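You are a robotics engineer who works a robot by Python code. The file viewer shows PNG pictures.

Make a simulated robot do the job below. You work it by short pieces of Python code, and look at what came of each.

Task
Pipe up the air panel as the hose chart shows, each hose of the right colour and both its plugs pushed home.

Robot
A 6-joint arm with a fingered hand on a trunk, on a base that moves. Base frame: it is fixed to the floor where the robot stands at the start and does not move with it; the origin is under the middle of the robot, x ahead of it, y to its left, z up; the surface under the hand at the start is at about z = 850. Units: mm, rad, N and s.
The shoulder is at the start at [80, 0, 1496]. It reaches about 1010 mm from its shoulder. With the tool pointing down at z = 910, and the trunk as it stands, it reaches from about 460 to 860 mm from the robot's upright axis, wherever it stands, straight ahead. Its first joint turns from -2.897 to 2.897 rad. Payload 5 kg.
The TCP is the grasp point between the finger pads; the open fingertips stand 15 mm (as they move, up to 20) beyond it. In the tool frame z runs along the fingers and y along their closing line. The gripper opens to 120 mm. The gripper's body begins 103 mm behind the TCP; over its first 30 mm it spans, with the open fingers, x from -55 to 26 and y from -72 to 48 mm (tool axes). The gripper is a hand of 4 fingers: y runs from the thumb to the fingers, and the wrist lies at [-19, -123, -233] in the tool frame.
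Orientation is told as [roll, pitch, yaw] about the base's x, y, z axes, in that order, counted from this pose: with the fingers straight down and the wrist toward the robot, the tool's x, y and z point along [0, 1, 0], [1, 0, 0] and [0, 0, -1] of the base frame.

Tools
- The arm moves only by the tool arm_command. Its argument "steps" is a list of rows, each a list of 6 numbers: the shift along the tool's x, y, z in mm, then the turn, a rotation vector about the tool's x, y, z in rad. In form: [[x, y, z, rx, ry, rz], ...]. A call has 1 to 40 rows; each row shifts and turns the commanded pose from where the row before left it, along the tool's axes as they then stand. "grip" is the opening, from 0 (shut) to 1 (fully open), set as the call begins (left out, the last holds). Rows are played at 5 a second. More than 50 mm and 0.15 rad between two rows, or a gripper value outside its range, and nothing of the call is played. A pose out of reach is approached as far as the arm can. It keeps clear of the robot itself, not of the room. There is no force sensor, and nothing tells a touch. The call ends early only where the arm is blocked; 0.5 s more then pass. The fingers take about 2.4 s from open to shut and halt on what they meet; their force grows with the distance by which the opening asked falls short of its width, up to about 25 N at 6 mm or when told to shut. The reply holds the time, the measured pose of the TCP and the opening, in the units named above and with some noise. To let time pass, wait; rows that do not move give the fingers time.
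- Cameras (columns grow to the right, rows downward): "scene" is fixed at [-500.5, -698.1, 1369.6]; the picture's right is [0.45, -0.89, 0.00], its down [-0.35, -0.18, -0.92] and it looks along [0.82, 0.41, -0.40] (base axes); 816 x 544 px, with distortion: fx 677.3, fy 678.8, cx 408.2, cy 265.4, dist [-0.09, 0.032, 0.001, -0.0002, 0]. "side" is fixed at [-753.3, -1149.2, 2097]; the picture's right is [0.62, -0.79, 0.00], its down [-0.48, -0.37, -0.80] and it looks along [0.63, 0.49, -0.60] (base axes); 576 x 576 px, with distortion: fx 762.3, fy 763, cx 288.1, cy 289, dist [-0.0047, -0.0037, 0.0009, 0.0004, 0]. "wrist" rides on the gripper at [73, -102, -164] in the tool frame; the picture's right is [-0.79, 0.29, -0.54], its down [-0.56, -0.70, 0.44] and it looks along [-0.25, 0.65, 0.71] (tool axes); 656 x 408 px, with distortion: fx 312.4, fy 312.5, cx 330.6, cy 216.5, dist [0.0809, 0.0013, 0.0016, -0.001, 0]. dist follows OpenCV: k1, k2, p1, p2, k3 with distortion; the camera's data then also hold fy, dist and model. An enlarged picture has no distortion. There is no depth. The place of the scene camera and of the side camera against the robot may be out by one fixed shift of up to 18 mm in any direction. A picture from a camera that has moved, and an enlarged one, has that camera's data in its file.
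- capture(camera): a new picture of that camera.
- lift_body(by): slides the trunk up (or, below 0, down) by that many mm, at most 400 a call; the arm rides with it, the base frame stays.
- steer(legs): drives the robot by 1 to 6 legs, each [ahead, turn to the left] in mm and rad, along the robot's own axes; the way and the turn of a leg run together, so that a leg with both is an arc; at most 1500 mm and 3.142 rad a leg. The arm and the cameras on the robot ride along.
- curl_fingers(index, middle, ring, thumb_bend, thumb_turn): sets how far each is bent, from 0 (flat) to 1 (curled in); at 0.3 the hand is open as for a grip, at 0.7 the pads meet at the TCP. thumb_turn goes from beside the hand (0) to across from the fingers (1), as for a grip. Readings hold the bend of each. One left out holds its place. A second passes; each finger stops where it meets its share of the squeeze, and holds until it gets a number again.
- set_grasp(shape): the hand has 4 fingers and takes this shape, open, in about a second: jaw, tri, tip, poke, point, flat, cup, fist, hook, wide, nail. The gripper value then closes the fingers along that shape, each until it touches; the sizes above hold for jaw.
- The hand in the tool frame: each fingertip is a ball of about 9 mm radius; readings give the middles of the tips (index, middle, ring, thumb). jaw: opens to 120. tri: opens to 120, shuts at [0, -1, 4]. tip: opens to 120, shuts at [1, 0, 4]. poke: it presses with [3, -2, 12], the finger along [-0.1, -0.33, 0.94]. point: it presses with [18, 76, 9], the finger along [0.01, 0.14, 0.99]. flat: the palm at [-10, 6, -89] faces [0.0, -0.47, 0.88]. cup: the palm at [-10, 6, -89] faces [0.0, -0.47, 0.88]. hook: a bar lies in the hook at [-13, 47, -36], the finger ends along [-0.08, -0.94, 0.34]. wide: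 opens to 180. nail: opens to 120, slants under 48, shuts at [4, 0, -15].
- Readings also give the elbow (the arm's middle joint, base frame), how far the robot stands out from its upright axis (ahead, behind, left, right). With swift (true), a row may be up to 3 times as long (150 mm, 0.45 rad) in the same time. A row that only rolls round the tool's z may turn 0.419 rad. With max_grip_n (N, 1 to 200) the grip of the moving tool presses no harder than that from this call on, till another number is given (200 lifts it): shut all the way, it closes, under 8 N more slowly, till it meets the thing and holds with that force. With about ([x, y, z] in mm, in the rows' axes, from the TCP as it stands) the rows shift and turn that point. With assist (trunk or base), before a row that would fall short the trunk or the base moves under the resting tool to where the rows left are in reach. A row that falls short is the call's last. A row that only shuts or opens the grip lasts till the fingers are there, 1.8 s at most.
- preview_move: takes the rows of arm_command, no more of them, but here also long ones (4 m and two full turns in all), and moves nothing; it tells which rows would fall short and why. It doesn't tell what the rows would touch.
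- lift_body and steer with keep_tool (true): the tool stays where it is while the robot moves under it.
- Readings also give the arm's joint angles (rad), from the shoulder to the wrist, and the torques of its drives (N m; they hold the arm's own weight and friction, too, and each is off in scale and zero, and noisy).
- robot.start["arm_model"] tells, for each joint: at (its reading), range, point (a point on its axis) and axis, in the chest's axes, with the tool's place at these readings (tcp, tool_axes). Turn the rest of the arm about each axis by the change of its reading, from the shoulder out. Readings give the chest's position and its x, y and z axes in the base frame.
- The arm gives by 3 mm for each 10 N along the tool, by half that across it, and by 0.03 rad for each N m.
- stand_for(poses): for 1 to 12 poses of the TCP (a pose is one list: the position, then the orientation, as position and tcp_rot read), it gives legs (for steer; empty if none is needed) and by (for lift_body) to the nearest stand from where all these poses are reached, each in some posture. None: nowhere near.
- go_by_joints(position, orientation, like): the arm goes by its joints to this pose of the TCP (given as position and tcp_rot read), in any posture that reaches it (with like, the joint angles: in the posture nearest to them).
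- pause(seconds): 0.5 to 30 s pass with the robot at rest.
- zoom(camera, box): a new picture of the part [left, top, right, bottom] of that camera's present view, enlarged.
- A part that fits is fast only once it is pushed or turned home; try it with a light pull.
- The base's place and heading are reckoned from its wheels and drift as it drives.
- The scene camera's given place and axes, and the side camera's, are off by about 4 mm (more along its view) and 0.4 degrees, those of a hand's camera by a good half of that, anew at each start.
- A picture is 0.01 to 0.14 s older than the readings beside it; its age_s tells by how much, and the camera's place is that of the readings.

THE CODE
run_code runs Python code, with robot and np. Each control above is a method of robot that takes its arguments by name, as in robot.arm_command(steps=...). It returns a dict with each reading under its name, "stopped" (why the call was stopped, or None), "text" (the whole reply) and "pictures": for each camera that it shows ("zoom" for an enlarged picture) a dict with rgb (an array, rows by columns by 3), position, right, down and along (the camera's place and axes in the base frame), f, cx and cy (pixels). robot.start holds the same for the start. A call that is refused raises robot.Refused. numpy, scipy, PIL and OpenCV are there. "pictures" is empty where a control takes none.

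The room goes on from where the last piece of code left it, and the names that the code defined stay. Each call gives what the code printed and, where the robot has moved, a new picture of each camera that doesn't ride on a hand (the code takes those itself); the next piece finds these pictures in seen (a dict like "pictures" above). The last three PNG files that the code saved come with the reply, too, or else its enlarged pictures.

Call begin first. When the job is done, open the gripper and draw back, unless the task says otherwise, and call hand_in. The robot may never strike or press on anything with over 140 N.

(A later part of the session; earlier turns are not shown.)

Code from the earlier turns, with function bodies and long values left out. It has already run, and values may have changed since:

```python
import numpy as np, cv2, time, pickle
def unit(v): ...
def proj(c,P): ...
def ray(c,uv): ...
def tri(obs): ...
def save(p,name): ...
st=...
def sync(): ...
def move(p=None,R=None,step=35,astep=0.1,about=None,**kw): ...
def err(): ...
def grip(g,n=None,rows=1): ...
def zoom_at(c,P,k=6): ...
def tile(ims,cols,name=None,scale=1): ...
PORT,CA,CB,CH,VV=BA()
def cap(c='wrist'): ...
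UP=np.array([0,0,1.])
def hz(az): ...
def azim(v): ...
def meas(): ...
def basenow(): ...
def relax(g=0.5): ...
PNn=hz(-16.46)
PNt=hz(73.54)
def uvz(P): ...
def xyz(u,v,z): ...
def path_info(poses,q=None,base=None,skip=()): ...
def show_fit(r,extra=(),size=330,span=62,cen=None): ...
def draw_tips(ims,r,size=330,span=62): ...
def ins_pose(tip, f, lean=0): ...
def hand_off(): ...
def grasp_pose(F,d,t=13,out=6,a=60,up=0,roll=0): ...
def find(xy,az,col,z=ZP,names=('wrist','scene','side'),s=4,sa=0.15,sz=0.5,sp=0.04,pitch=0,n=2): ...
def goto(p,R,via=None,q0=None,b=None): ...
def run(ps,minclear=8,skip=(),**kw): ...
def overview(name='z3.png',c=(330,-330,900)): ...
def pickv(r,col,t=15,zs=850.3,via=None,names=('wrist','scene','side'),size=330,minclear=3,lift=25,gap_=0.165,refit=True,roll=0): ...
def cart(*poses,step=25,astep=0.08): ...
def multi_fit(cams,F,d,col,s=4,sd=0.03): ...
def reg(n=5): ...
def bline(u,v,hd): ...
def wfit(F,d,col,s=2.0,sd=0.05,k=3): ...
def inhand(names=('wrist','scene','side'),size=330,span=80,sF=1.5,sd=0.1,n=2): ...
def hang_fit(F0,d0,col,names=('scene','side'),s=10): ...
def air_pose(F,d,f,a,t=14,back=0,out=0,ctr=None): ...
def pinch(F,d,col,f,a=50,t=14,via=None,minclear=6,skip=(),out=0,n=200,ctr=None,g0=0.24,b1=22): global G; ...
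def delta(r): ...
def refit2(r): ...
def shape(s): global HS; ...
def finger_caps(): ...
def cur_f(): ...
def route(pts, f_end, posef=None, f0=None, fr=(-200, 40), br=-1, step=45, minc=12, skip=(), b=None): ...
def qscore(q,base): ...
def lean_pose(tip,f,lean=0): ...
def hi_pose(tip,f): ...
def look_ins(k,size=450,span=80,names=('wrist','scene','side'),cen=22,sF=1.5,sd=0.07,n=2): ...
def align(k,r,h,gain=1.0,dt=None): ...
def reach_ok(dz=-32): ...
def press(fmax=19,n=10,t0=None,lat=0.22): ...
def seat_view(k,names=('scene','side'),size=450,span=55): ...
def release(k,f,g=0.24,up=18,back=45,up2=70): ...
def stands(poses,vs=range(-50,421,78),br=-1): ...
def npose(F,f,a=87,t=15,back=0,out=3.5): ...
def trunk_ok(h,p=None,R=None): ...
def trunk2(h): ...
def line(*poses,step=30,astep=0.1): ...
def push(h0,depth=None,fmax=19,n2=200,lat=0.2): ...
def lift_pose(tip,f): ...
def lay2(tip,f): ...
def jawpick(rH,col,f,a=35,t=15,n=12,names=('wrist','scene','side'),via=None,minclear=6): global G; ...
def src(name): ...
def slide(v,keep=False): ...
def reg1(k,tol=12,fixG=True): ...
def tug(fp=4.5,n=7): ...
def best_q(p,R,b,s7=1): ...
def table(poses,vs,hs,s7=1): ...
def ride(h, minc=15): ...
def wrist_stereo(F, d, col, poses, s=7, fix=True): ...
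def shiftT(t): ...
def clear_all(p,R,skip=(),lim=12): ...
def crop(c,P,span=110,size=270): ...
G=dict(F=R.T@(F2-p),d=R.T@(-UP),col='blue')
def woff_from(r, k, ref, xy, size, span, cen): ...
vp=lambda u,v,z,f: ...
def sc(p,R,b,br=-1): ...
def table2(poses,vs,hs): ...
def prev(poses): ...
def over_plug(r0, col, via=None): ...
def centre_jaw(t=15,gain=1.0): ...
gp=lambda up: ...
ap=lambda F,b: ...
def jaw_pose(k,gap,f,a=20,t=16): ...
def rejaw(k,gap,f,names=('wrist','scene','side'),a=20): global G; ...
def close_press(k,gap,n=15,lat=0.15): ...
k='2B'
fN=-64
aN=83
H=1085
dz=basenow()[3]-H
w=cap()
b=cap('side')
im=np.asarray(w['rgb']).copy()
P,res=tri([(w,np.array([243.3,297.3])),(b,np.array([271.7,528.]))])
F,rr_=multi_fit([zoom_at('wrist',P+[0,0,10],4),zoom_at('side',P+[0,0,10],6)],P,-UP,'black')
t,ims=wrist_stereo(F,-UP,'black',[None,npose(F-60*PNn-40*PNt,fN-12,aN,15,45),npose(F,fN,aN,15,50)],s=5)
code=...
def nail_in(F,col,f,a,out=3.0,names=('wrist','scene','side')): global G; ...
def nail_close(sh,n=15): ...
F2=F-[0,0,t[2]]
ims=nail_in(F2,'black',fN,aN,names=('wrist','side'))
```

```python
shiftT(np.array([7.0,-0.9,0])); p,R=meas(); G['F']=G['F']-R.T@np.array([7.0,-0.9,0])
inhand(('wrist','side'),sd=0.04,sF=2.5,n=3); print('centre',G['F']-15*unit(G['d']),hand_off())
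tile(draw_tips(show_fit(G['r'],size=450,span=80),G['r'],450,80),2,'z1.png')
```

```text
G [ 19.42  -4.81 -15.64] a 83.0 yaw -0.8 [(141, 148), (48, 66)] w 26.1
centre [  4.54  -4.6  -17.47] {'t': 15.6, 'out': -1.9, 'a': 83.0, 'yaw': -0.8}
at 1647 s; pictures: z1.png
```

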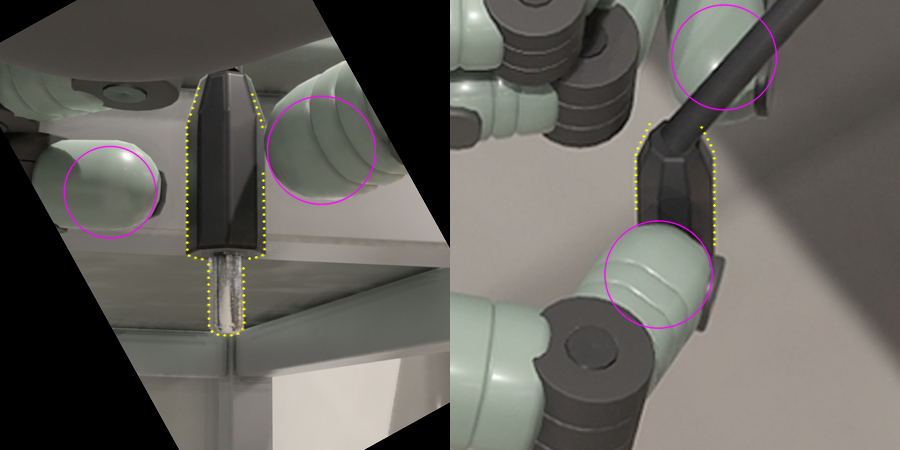

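```python
ims=nail_close([0.6,-3.0,-4.6])
move(st.p-6*PNn+[0,0,25]); ride(1310,10)
ims+=inhand(names=('wrist',),sF=1.0); print(hand_off(),uvz(st.p))
tile(ims,2,'z1.png'); overview(c=xyz(100,-150,950))
```

```text
5.6
4.3 [[4.8, 10.2, -14.0], [-11.7, -3.1, -68.8], [-32.2, -4.8, -77.7], [3.5, -15.7, -16.9]]
G [20.05 -3.82 -9.8 ] a 81.2 yaw -4.3 [(115, 126)] w 4.3
{'t': 17.0, 'out': 3.3, 'a': 81.2, 'yaw': -4.3}
ride clear (20.7, 'table', 2)
G [19.69 -3.36 -7.32] a 70.4 yaw 2.3 [(121, 132)] w 4.3
{'t': 17.9, 'out': 2.5, 'a': 70.4, 'yaw': 2.3} [-129.84 -260.42 1032.1 ]
at 1656 s; pictures: scene, side, z1.png, z3.png
```

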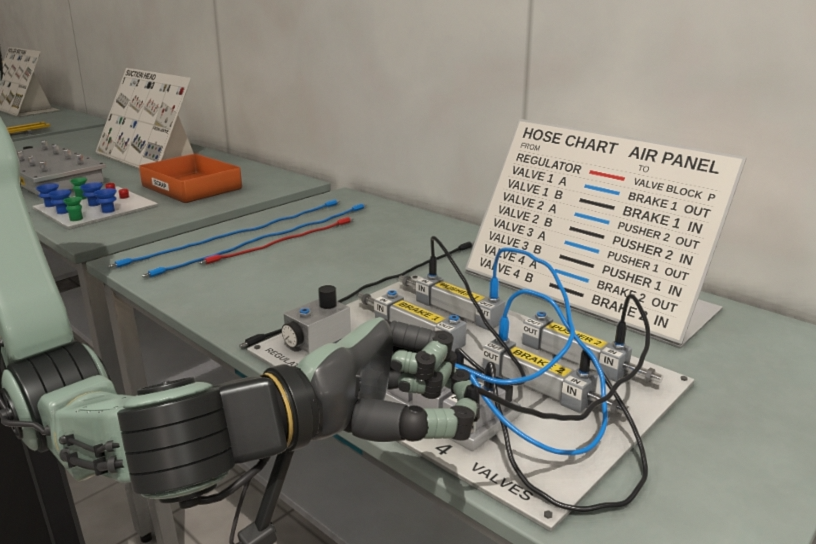

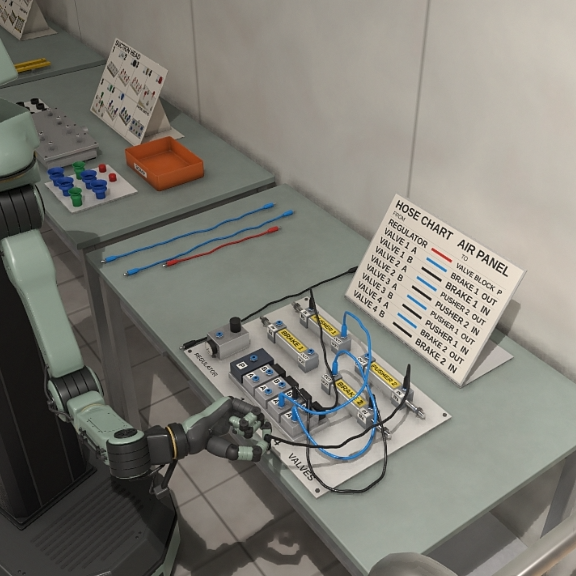

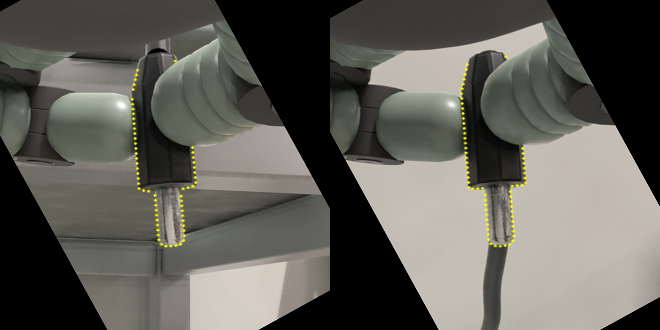

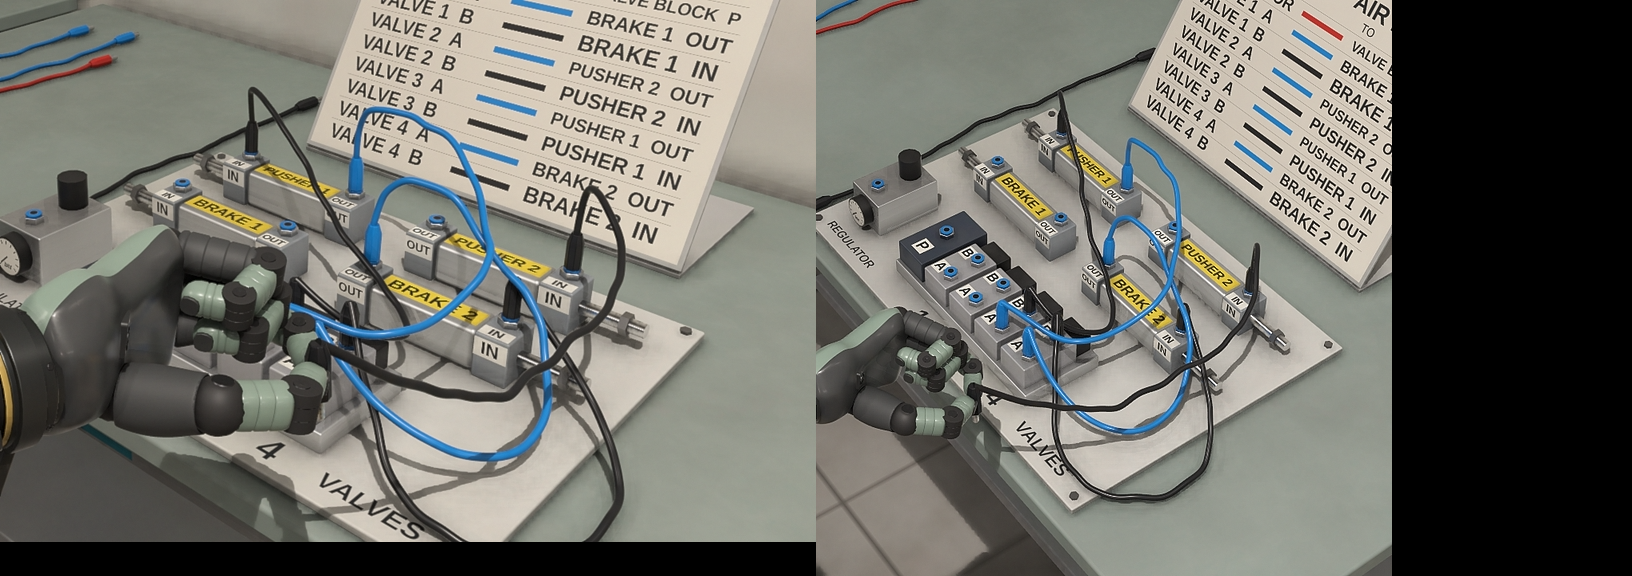

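```python
G['F']=np.array([20,-3.6,-9.8]); G['d']=unit(np.array([0.99,-0.07,0.15])); fI=-72
run(cart(ins_pose(xyz(-70,-240,1070),-66)))
slide(545); sync()
run(cart(ins_pose(xyz(20,-140,1080),fI),ins_pose(xyz(70,-80,1060),fI),ins_pose(xyz(45,-52,1000),fI),ins_pose(PORT[k]+[0,0,42],fI),step=18),5)
trunk2(1230); sync()
st.woff=np.zeros(3); st.wk=k
r,ims=look_ins(k,cen=32,span=110,sF=2.5,n=3); tile(draw_tips(show_fit(r,[PORT[k],PORT['2A']],size=450,span=110),r,450,110)+ims,3,'z1.png')
overview(c=xyz(100,-100,950))
```

```text
{'ok': True, 'n': 5, 'q': array([ 0.2 ,  0.5 ,  0.  ,  1.74,  1.32, -1.39, -2.29]), 'jump': 0.06, 'clear': (132.7, '4A', 4, 0), 'score': 0.45}
[-45.7, 310.5, -1.647] None 
{'ok': True, 'n': 19, 'q': array([-0.16,  0.23,  0.  ,  1.81,  1.09, -0.96, -2.34]), 'jump': 0.04, 'clear': (35.6, '3A', 3, 18), 'score': 0.46}
trunk 1230 (0.59, 129.9)
woff [0. 0. 0.] False tip-port [-1.47  0.11 42.35] d [-0.05  0.   -1.  ] [(107, 122), (85, 108), (65, 96)] G [20.86 -4.86 -9.34] a 82.7 yaw -6.8 w 3.6
at 1665 s; pictures: scene, side, z1.png, z3.png
```

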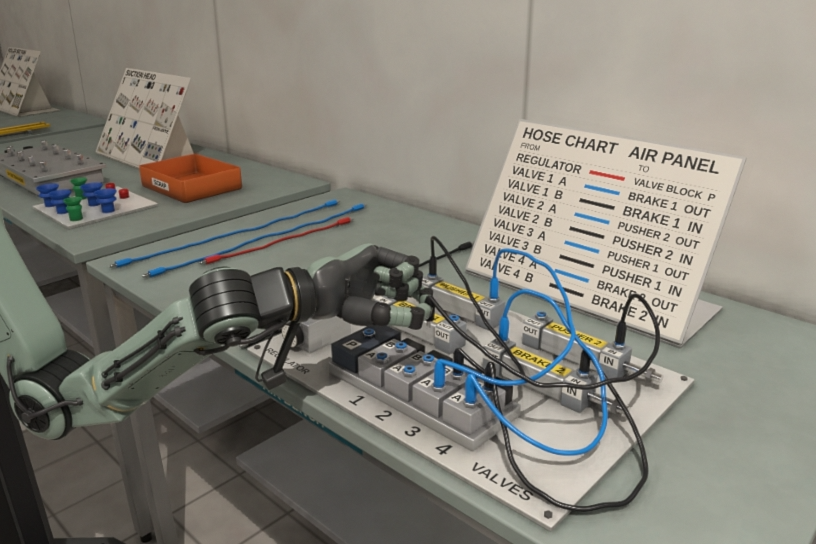

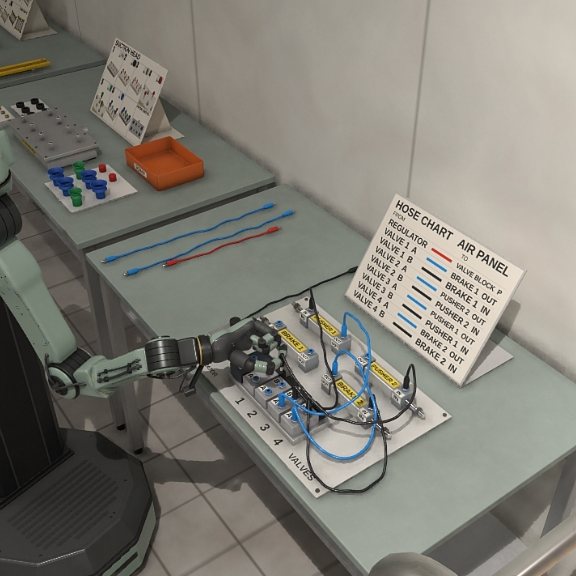

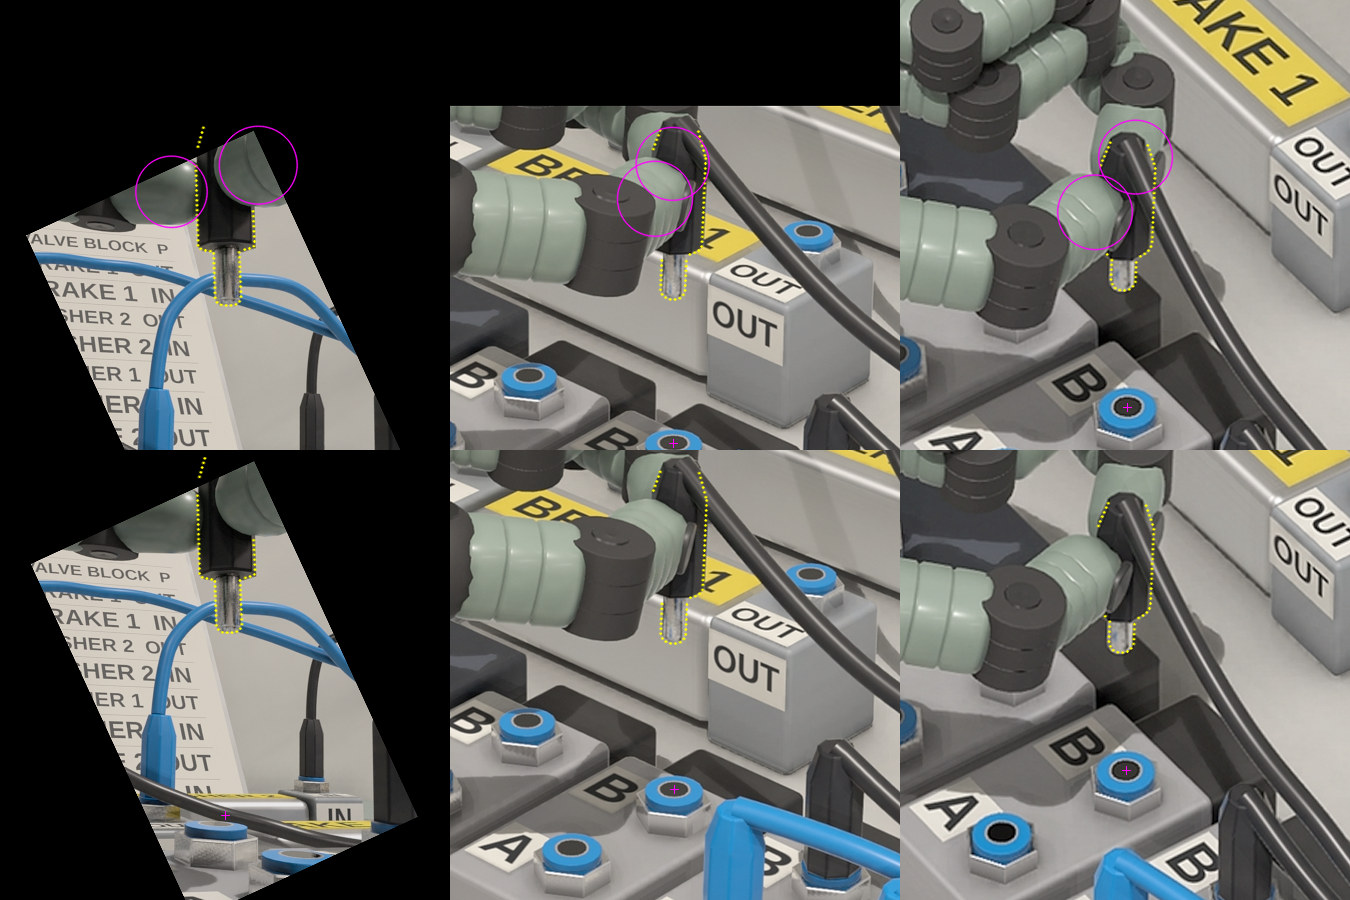

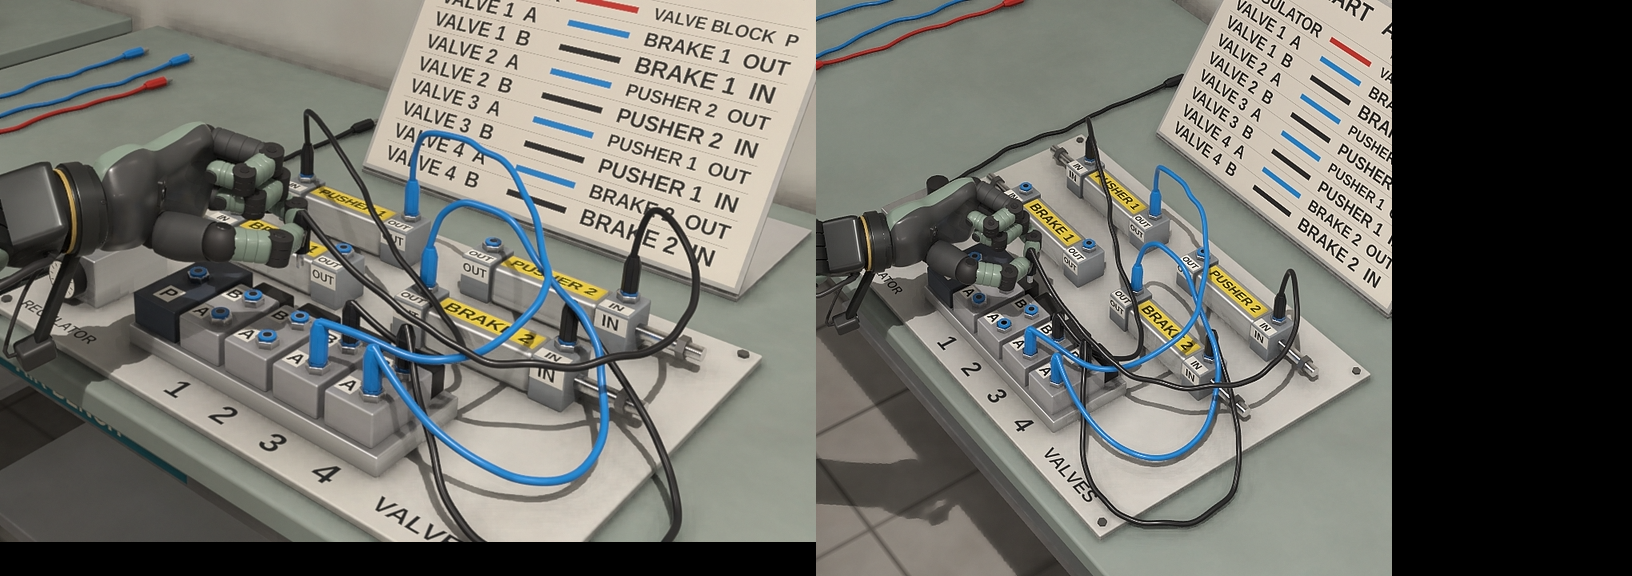

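```python
r2=woff_from(r,k,k,(216,376.5),450,110,32)
align(k,r2,9,gain=0.8); relax(0.6)
r,ims=look_ins(k,cen=18,span=64,sF=1.0,sd=0.04); tile(show_fit(r,[PORT[k],PORT['2A']],size=450,span=64,cen=PORT[k]+[0,0,18]),3,'z1.png'); print(clear_all(st.p-[0,0,23],st.R,(k,)))
```

```text
off [-1.09 -1.76  2.51] tip [-3.37 -0.92 44.32] [-0.06  0.01 -1.  ] [(104, 124), (100, 109), (74, 95)]
woff [-1.09 -1.76  2.51] False tip-port [0.15 0.59 8.61] d [-0.02  0.01 -1.  ] [(114, 121), (82, 103), (60, 93)] G [17.46 -5.99 -9.67] a 83.1 yaw -6.8 w 3.6
[('box1', 3, 8.9), ('2A', 3, 1.8)]
at 1667 s; pictures: scene, side, z1.png
```

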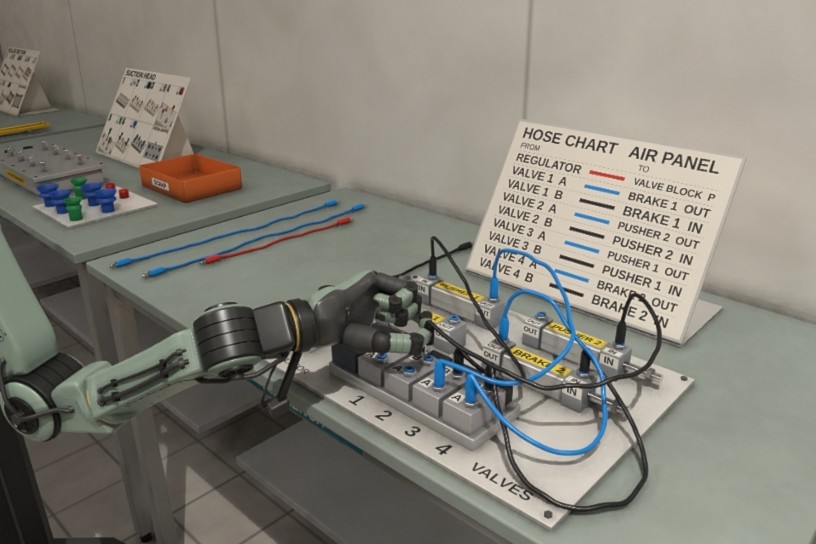

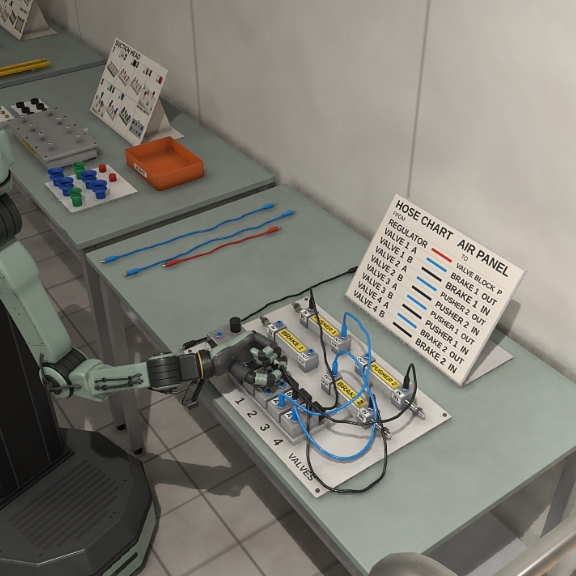

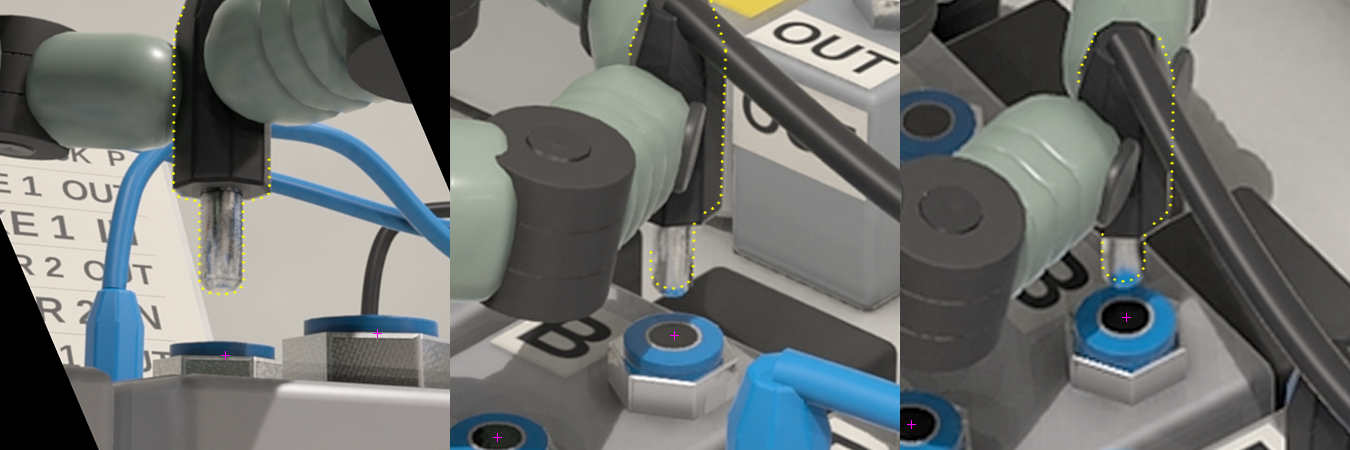

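```python
r['tip']=PORT[k]+[-0.1,0.3,7.4]
align(k,r,3,gain=0.8); relax(0.5); print(reach_ok(-28))
ok=push(3.0,lat=0); print(ok)
tile(seat_view(k,names=('wrist','scene','side')),3,'z1.png')
```

```text
True
0.0:0(-0,0) 3.5:0(-0,-0) 2.7:1(-0,0) 4.4:3(-1,2) 7.0:5(-1,2) 8.8:3(-1,2) 11.1:5(-2,2) 8.4:6(-4,3) 11.5:9(-3,5) 12.6:10(-3,5) 14.4:12(-2,5) 13.5:14(-5,8) w 2.6
True
at 1674 s; pictures: scene, side, z1.png
```

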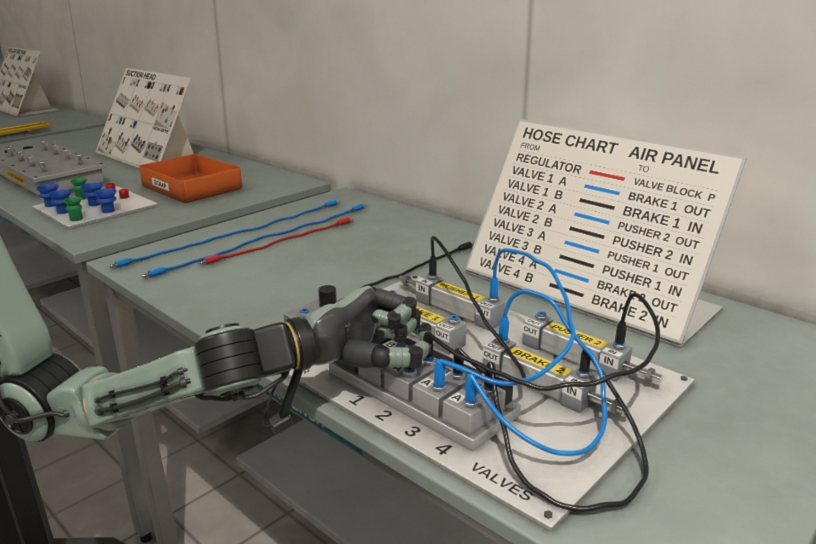

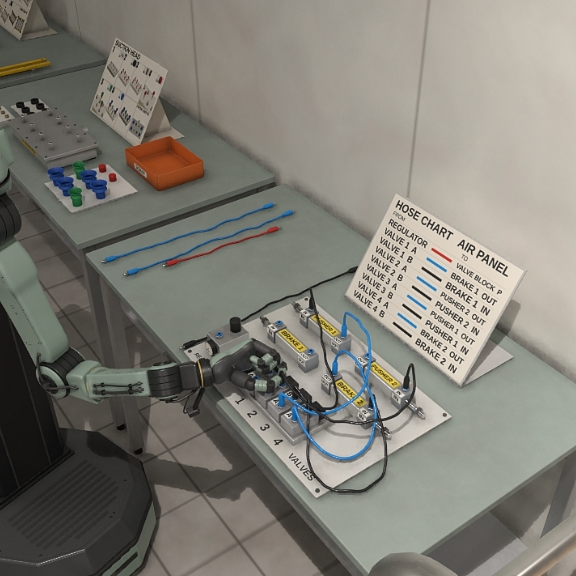

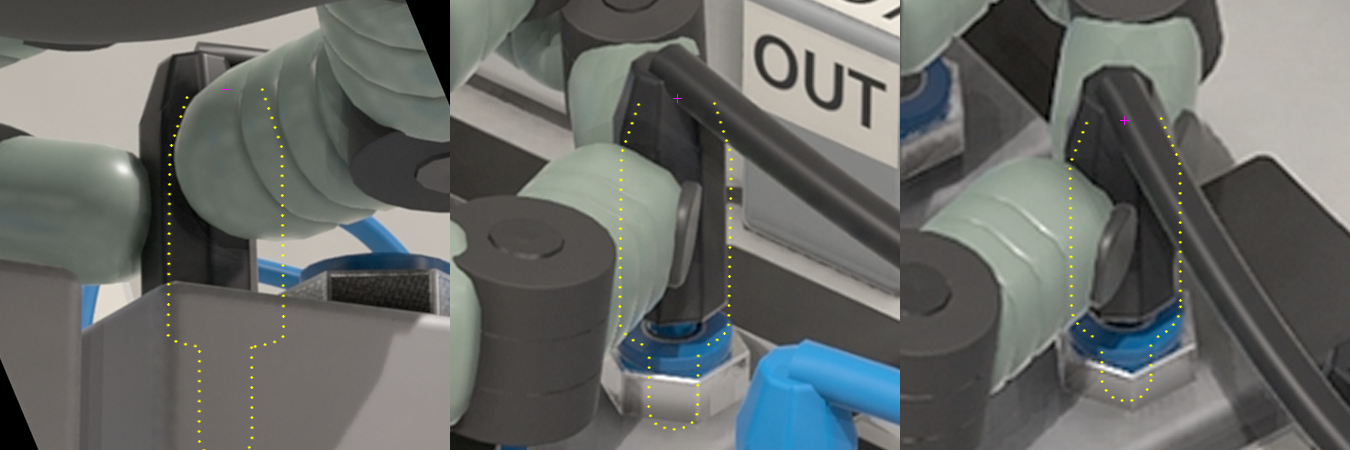

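```python
print(err()); move(st.p+[0,0,4],tol=14); move(st.p+[0.3,-1.6,0],tol=14); print(err())
press(lat=0,n=8); print(err(),st.r['gripper_width'])
tile(seat_view(k,names=('wrist','scene','side')),3,'z1.png')
```

```text
[-0.65  0.58  8.65 -6.59 -3.11 -2.07]
[-2.63  1.87  3.75 -2.16 -0.67  0.51]
[(0.1, 10.9, -5.3, 8.3), (0.2, 12.5, -3.2, 5.8), (0.2, 14.5, -4.3, 7.5), (2.8, 10.4, -3.1, 5.0), (3.4, 12.3, -4.2, 6.5), (3.6, 14.1, -6.5, 9.8), (3.7, 16.0, -4.4, 7.2)]
[ 0.2   1.45  9.25 -7.84 -2.47  0.81] 2.6
at 1677 s; pictures: scene, side, z1.png
```

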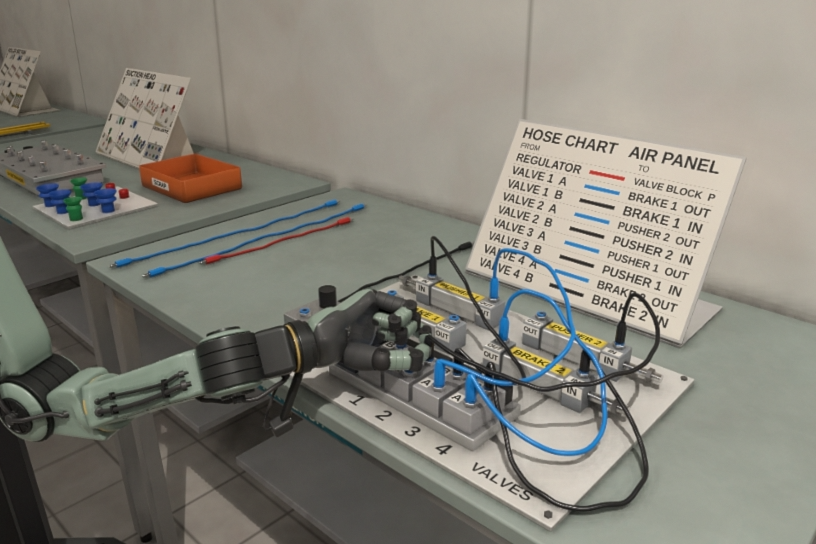

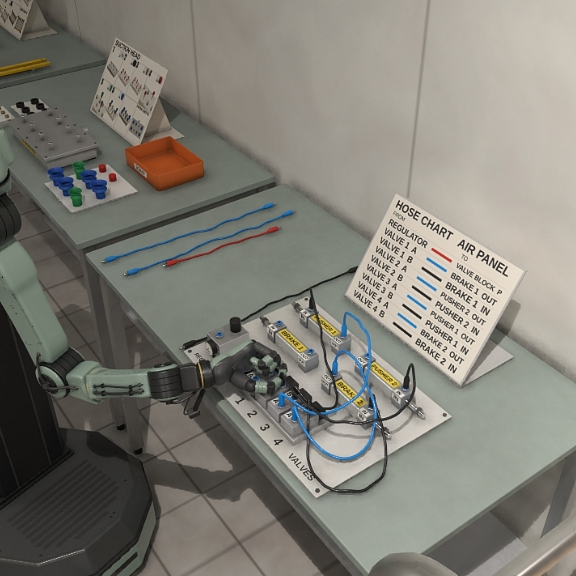

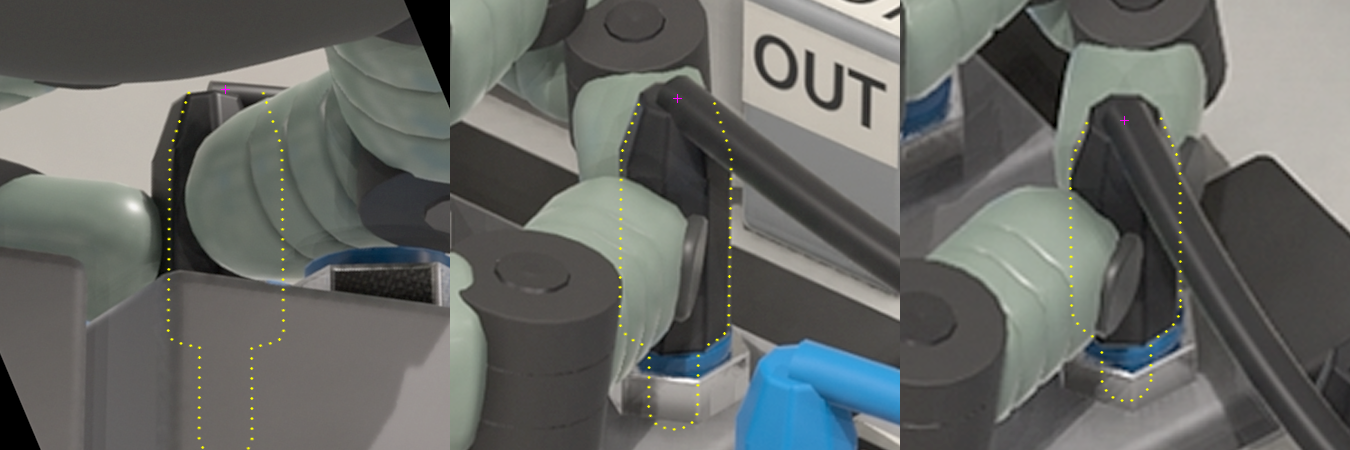

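```python
tug()
release(k,fI,g=0.16,up=6,back=30); move(st.p-hz(fI)*50+[0,0,40])
ims=seat_view(k,size=400); ride(1530)
r0=find(xyz(-27,612,856)[:2],163,'blue',names=('scene','side'),s=5,sa=0.12); print(uvz(r0['F']))
ims+=show_fit(r0,size=400,span=90)
gp=lambda up:grasp_pose(r0['F'],hz(azim(r0['d'])),15,2.9,90,up=up)
table2([gp(0),gp(140)],range(440,601,40),[1530])
tile(ims,4,'z1.png'); overview(c=xyz(100,-100,950))
```

```text
tug 0.5:4.7 0.8:2.8 0.5:0.9 0.7:-1.1 1.0:-3.0 1.4:-4.7
ride clear (135.5, '2B', 1)
found [336.29 268.63 856.79] az 161.6 pitch -0.8 [(160, 178), (162, 165)]
[-25.54 608.09 856.79]
        1530
440     0.28
480     0.24
520     0.18
560     0.12
600     0.07
at 1690 s; pictures: scene, side, z1.png, z3.png
```

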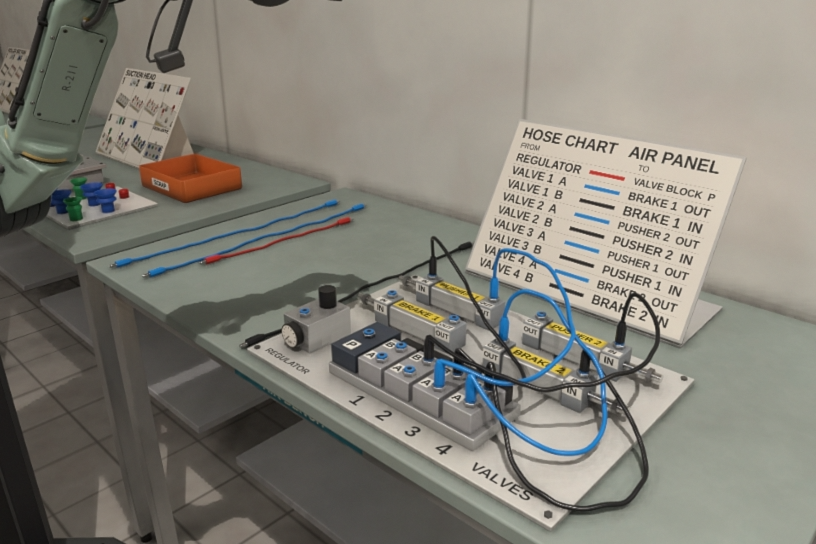

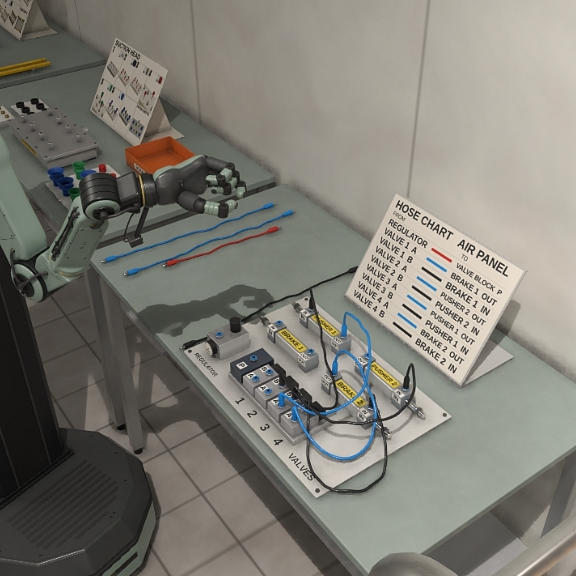

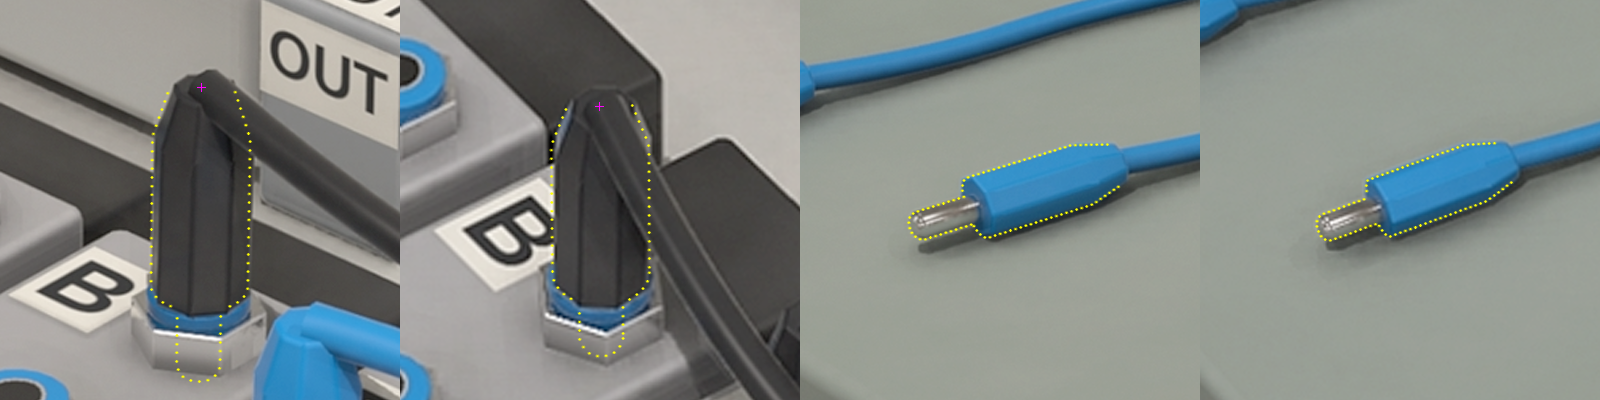

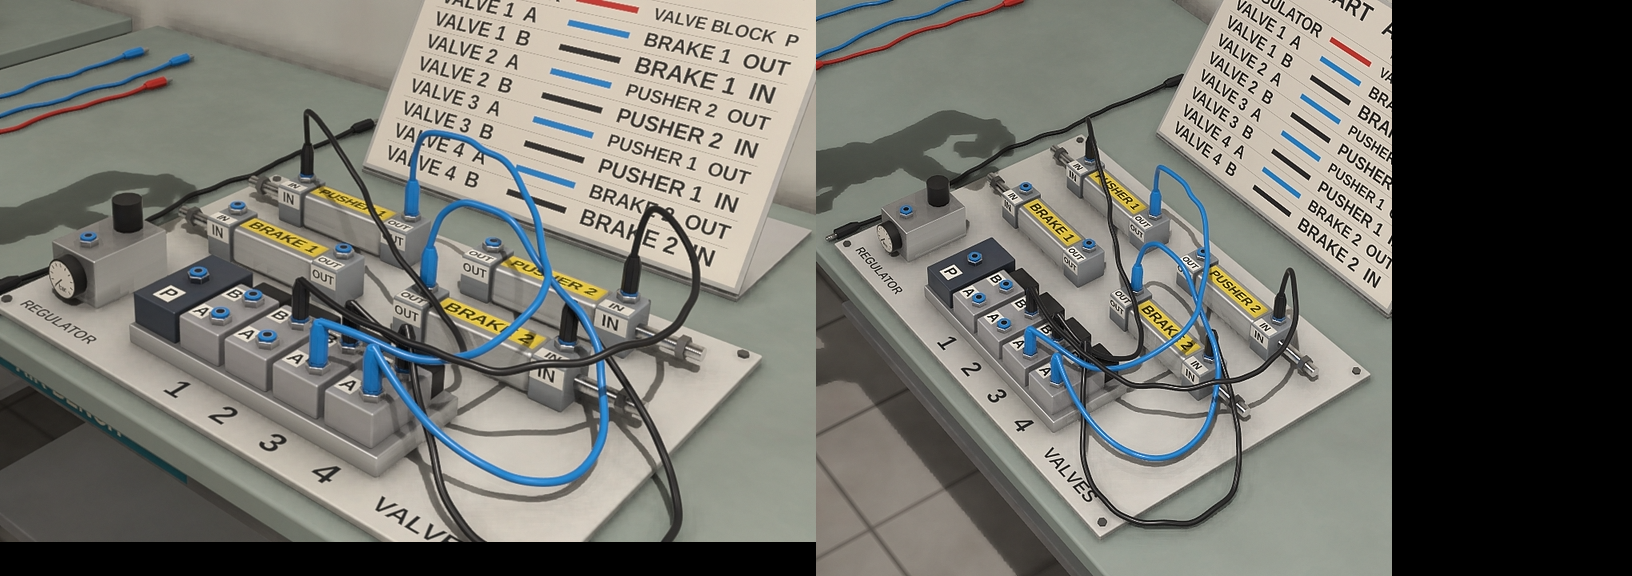

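```python
cc=xyz(100,-100,950); ca,cb=zoom_at('scene',cc,1.75),zoom_at('side',cc,2.0)
def curve3(pa,pb):
    pb=np.array(pb,float)-[816,0]; T_=np.linspace(0,len(pb)-1,300); Bp=np.c_[np.interp(T_,range(len(pb)),pb[:,0]),np.interp(T_,range(len(pb)),pb[:,1])]; out=[]; j0=0
    for a_ in pa:
        rs=[tri([(ca,np.array(a_,float)),(cb,b_)]) for b_ in Bp[j0:j0+110]]; j=int(np.argmin([x[1][0] for x in rs])); out.append(np.r_[uvz(rs[j][0]),rs[j][1][0]].round(0)); j0+=j
    return np.array(out)
print('X'); print(curve3([(414,150),(438,132),(475,139),(508,163),(531,205),(543,250),(546,280)],[(1156,195),(1157,173),(1167,168),(1190,186),(1206,222),(1208,260),(1205,295),(1192,330),(1170,355)]))
print('U3'); print(curve3([(435,220),(462,202),(495,211),(530,255),(560,293)],[(1138,265),(1141,248),(1155,243),(1172,253),(1187,280),(1205,320),(1216,355)]))
print('K2'); print(curve3([(308,115),(335,140),(360,195),(390,250),(420,290)],[(1090,140),(1088,118),(1098,145),(1103,190),(1108,225),(1122,262),(1135,295),(1141,335)]))
```

```text
X
[[ 258.    6.  970.    1.]
 [ 249.  -24.  999.    0.]
 [ 245.  -65. 1005.    0.]
 [ 230. -108. 1000.    0.]
 [ 208. -144.  980.    0.]
 [ 184. -172.  959.    0.]
 [ 158. -190.  950.    0.]]
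U3
[[ 168.  -81.  960.    0.]
 [ 166. -106.  985.    0.]
 [ 167. -136.  987.    0.]
 [ 166. -170.  961.    0.]
 [ 160. -202.  942.    0.]]
K2
[[247. 125. 976.   0.]
 [221.  69. 973.   0.]
 [188.  13. 947.   0.]
 [173. -34. 914.   0.]
 [163. -74. 895.   0.]]
at 1690 s; pictures: 3240_zoom.png, 3241_zoom.png
```

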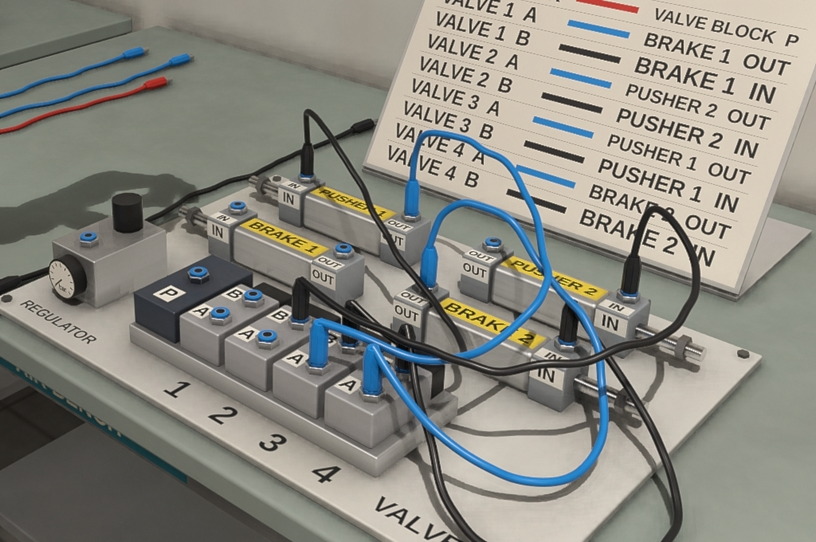

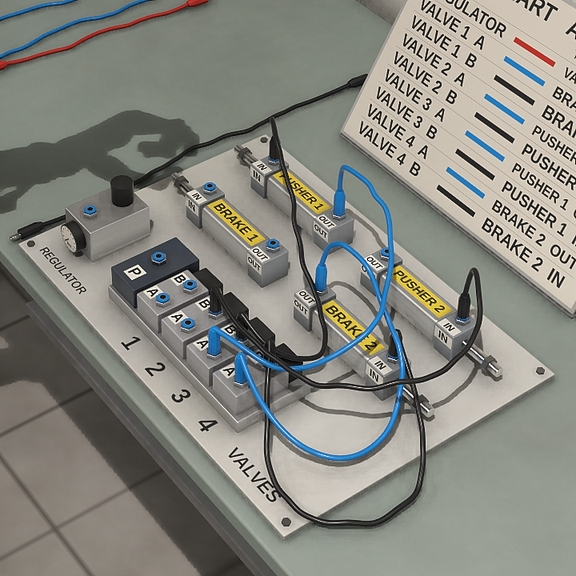

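```python
slide(500); sync()
r,t=over_plug(r0,'blue',via=[gp(140)])
ims=show_fit(r,size=330,span=90)
assert np.linalg.norm(t)<20 and r['q'][0][0]>0.6*r['q'][0][1]
shiftT(t); r['F']=r['F']+t
ims+=pickv(r,'blue',via=[],names=('wrist',))
tile(ims,3,'z1.png')
```

```text
[-45.6, 261.2, -1.649] None 
{'ok': True, 'n': 34, 'q': array([-1.46, -0.01,  0.  ,  1.77,  0.63, -1.61, -1.3 ]), 'jump': 0.08, 'clear': (69.5, 'table', 0, 33), 'score': 0.2}
found [343.07 268.34 856.44] az 163.3 pitch -0.1 [(148, 155)]
drift [-6.78  0.29  0.  ]
{'ok': True, 'n': 2, 'q': array([-1.46,  0.02,  0.  ,  1.61,  0.64, -1.51, -1.4 ]), 'jump': 0.1, 'clear': (23.4, 'table', 0, 1), 'score': 0.31}
found [335.09 268.69 856.95] az 163.9 pitch 0.6 [(126, 127)]
touch at -1.7 [-1.1 -0.1  1.7] [ 0.06 -0.02  3.55]
width 9.6 7.2
{'t': 14.5, 'out': 2.6, 'a': 89.1, 'yaw': -3.7} [(103, 122)] y -2.3 w 6.2 t 1709.3
at 1709 s; pictures: scene, side, z1.png
```

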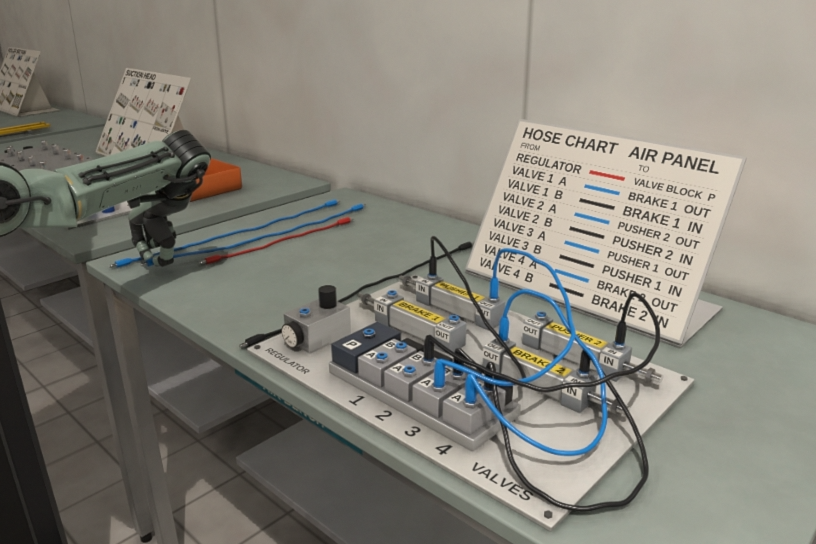

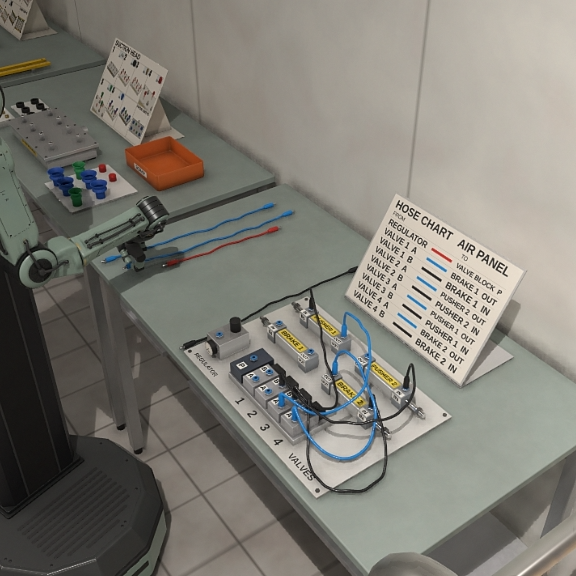

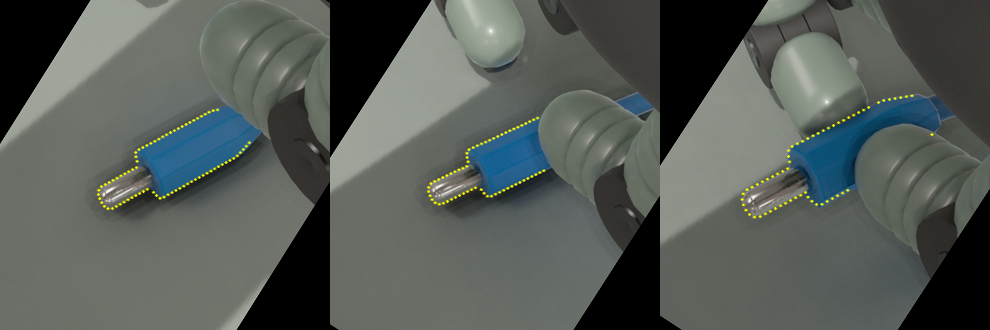

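```python
run(cart(vp(-70,605,925,-16),vp(-165,575,930,-12),step=18))
slide(370); sync()
run(cart(vp(-200,440,900,-10),vp(-216,432,880,-12),vp(-215,432,850,-12),step=18))
grip(0.25,n=200,rows=6); move(st.p+[0,0,70],step=20); shape('jaw'); grip(0.24,rows=1); robot.pause(seconds=1.5)
rH=hang_fit(xyz(-168,435,762),unit(-UP*0.8-0.58*PNn-0.12*PNt),'blue',s=10)
tile(show_fit(rH,size=400,span=120),2,'z1.png')
F,d=rH['F'],rH['d']
for a_ in (30,35):
  for f in (-5,-15,-25):
    ap=lambda F,b:air_pose(F,d,f,a_,15,b,0,np.array([-1.8,0,4.5]))
    i=path_info(line(ap(F-12*PNn,100),ap(F,45),ap(F,0)))
    print(a_,f,{k_:x for k_,x in i.items() if k_ in('clear','score','jump')},prev(line(ap(F-12*PNn,100),ap(F,45),ap(F,0)))[:22])
```

```text
{'ok': True, 'n': 10, 'q': array([-1.43, -0.29,  0.  ,  2.04,  0.64, -1.66, -1.36]), 'jump': 0.06, 'clear': (33.9, 'table', 0, 0), 'score': 0.23}
[-56.7, 129.3, -1.647] None 
{'ok': True, 'n': 9, 'q': array([-1.4 , -0.49,  0.  ,  1.93,  0.65, -1.44, -1.57]), 'jump': 0.05, 'clear': (50.8, 'table', 11, 8), 'score': 0.23}
[153.09 138.28 737.55] [-164.3   431.17  737.55] [-0.45 -0.04 -0.89] [(164, 184), (153, 161)]
30 -5 {'jump': 0.1, 'clear': (28.3, 'table', 14, 6), 'score': 0.28} every row is in reach

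30 -15 {'jump': 0.13, 'clear': (25.7, 'table', 12, 6), 'score': 0.31} every row is in reach

30 -25 {'jump': 0.18, 'clear': (20.5, 'table', 12, 7), 'score': 0.29} every row is in reach

35 -5 {'jump': 0.1, 'clear': (30.5, 'table', 10, 6), 'score': 0.26} every row is in reach

35 -15 {'jump': 0.17, 'clear': (27.8, 'table', 10, 6), 'score': 0.22} every row is in reach

35 -25 {'jump': 0.24, 'clear': (24.8, 'table', 11, 7), 'score': 0.24} every row is in reach
at 1725 s; pictures: scene, side, z1.png
```

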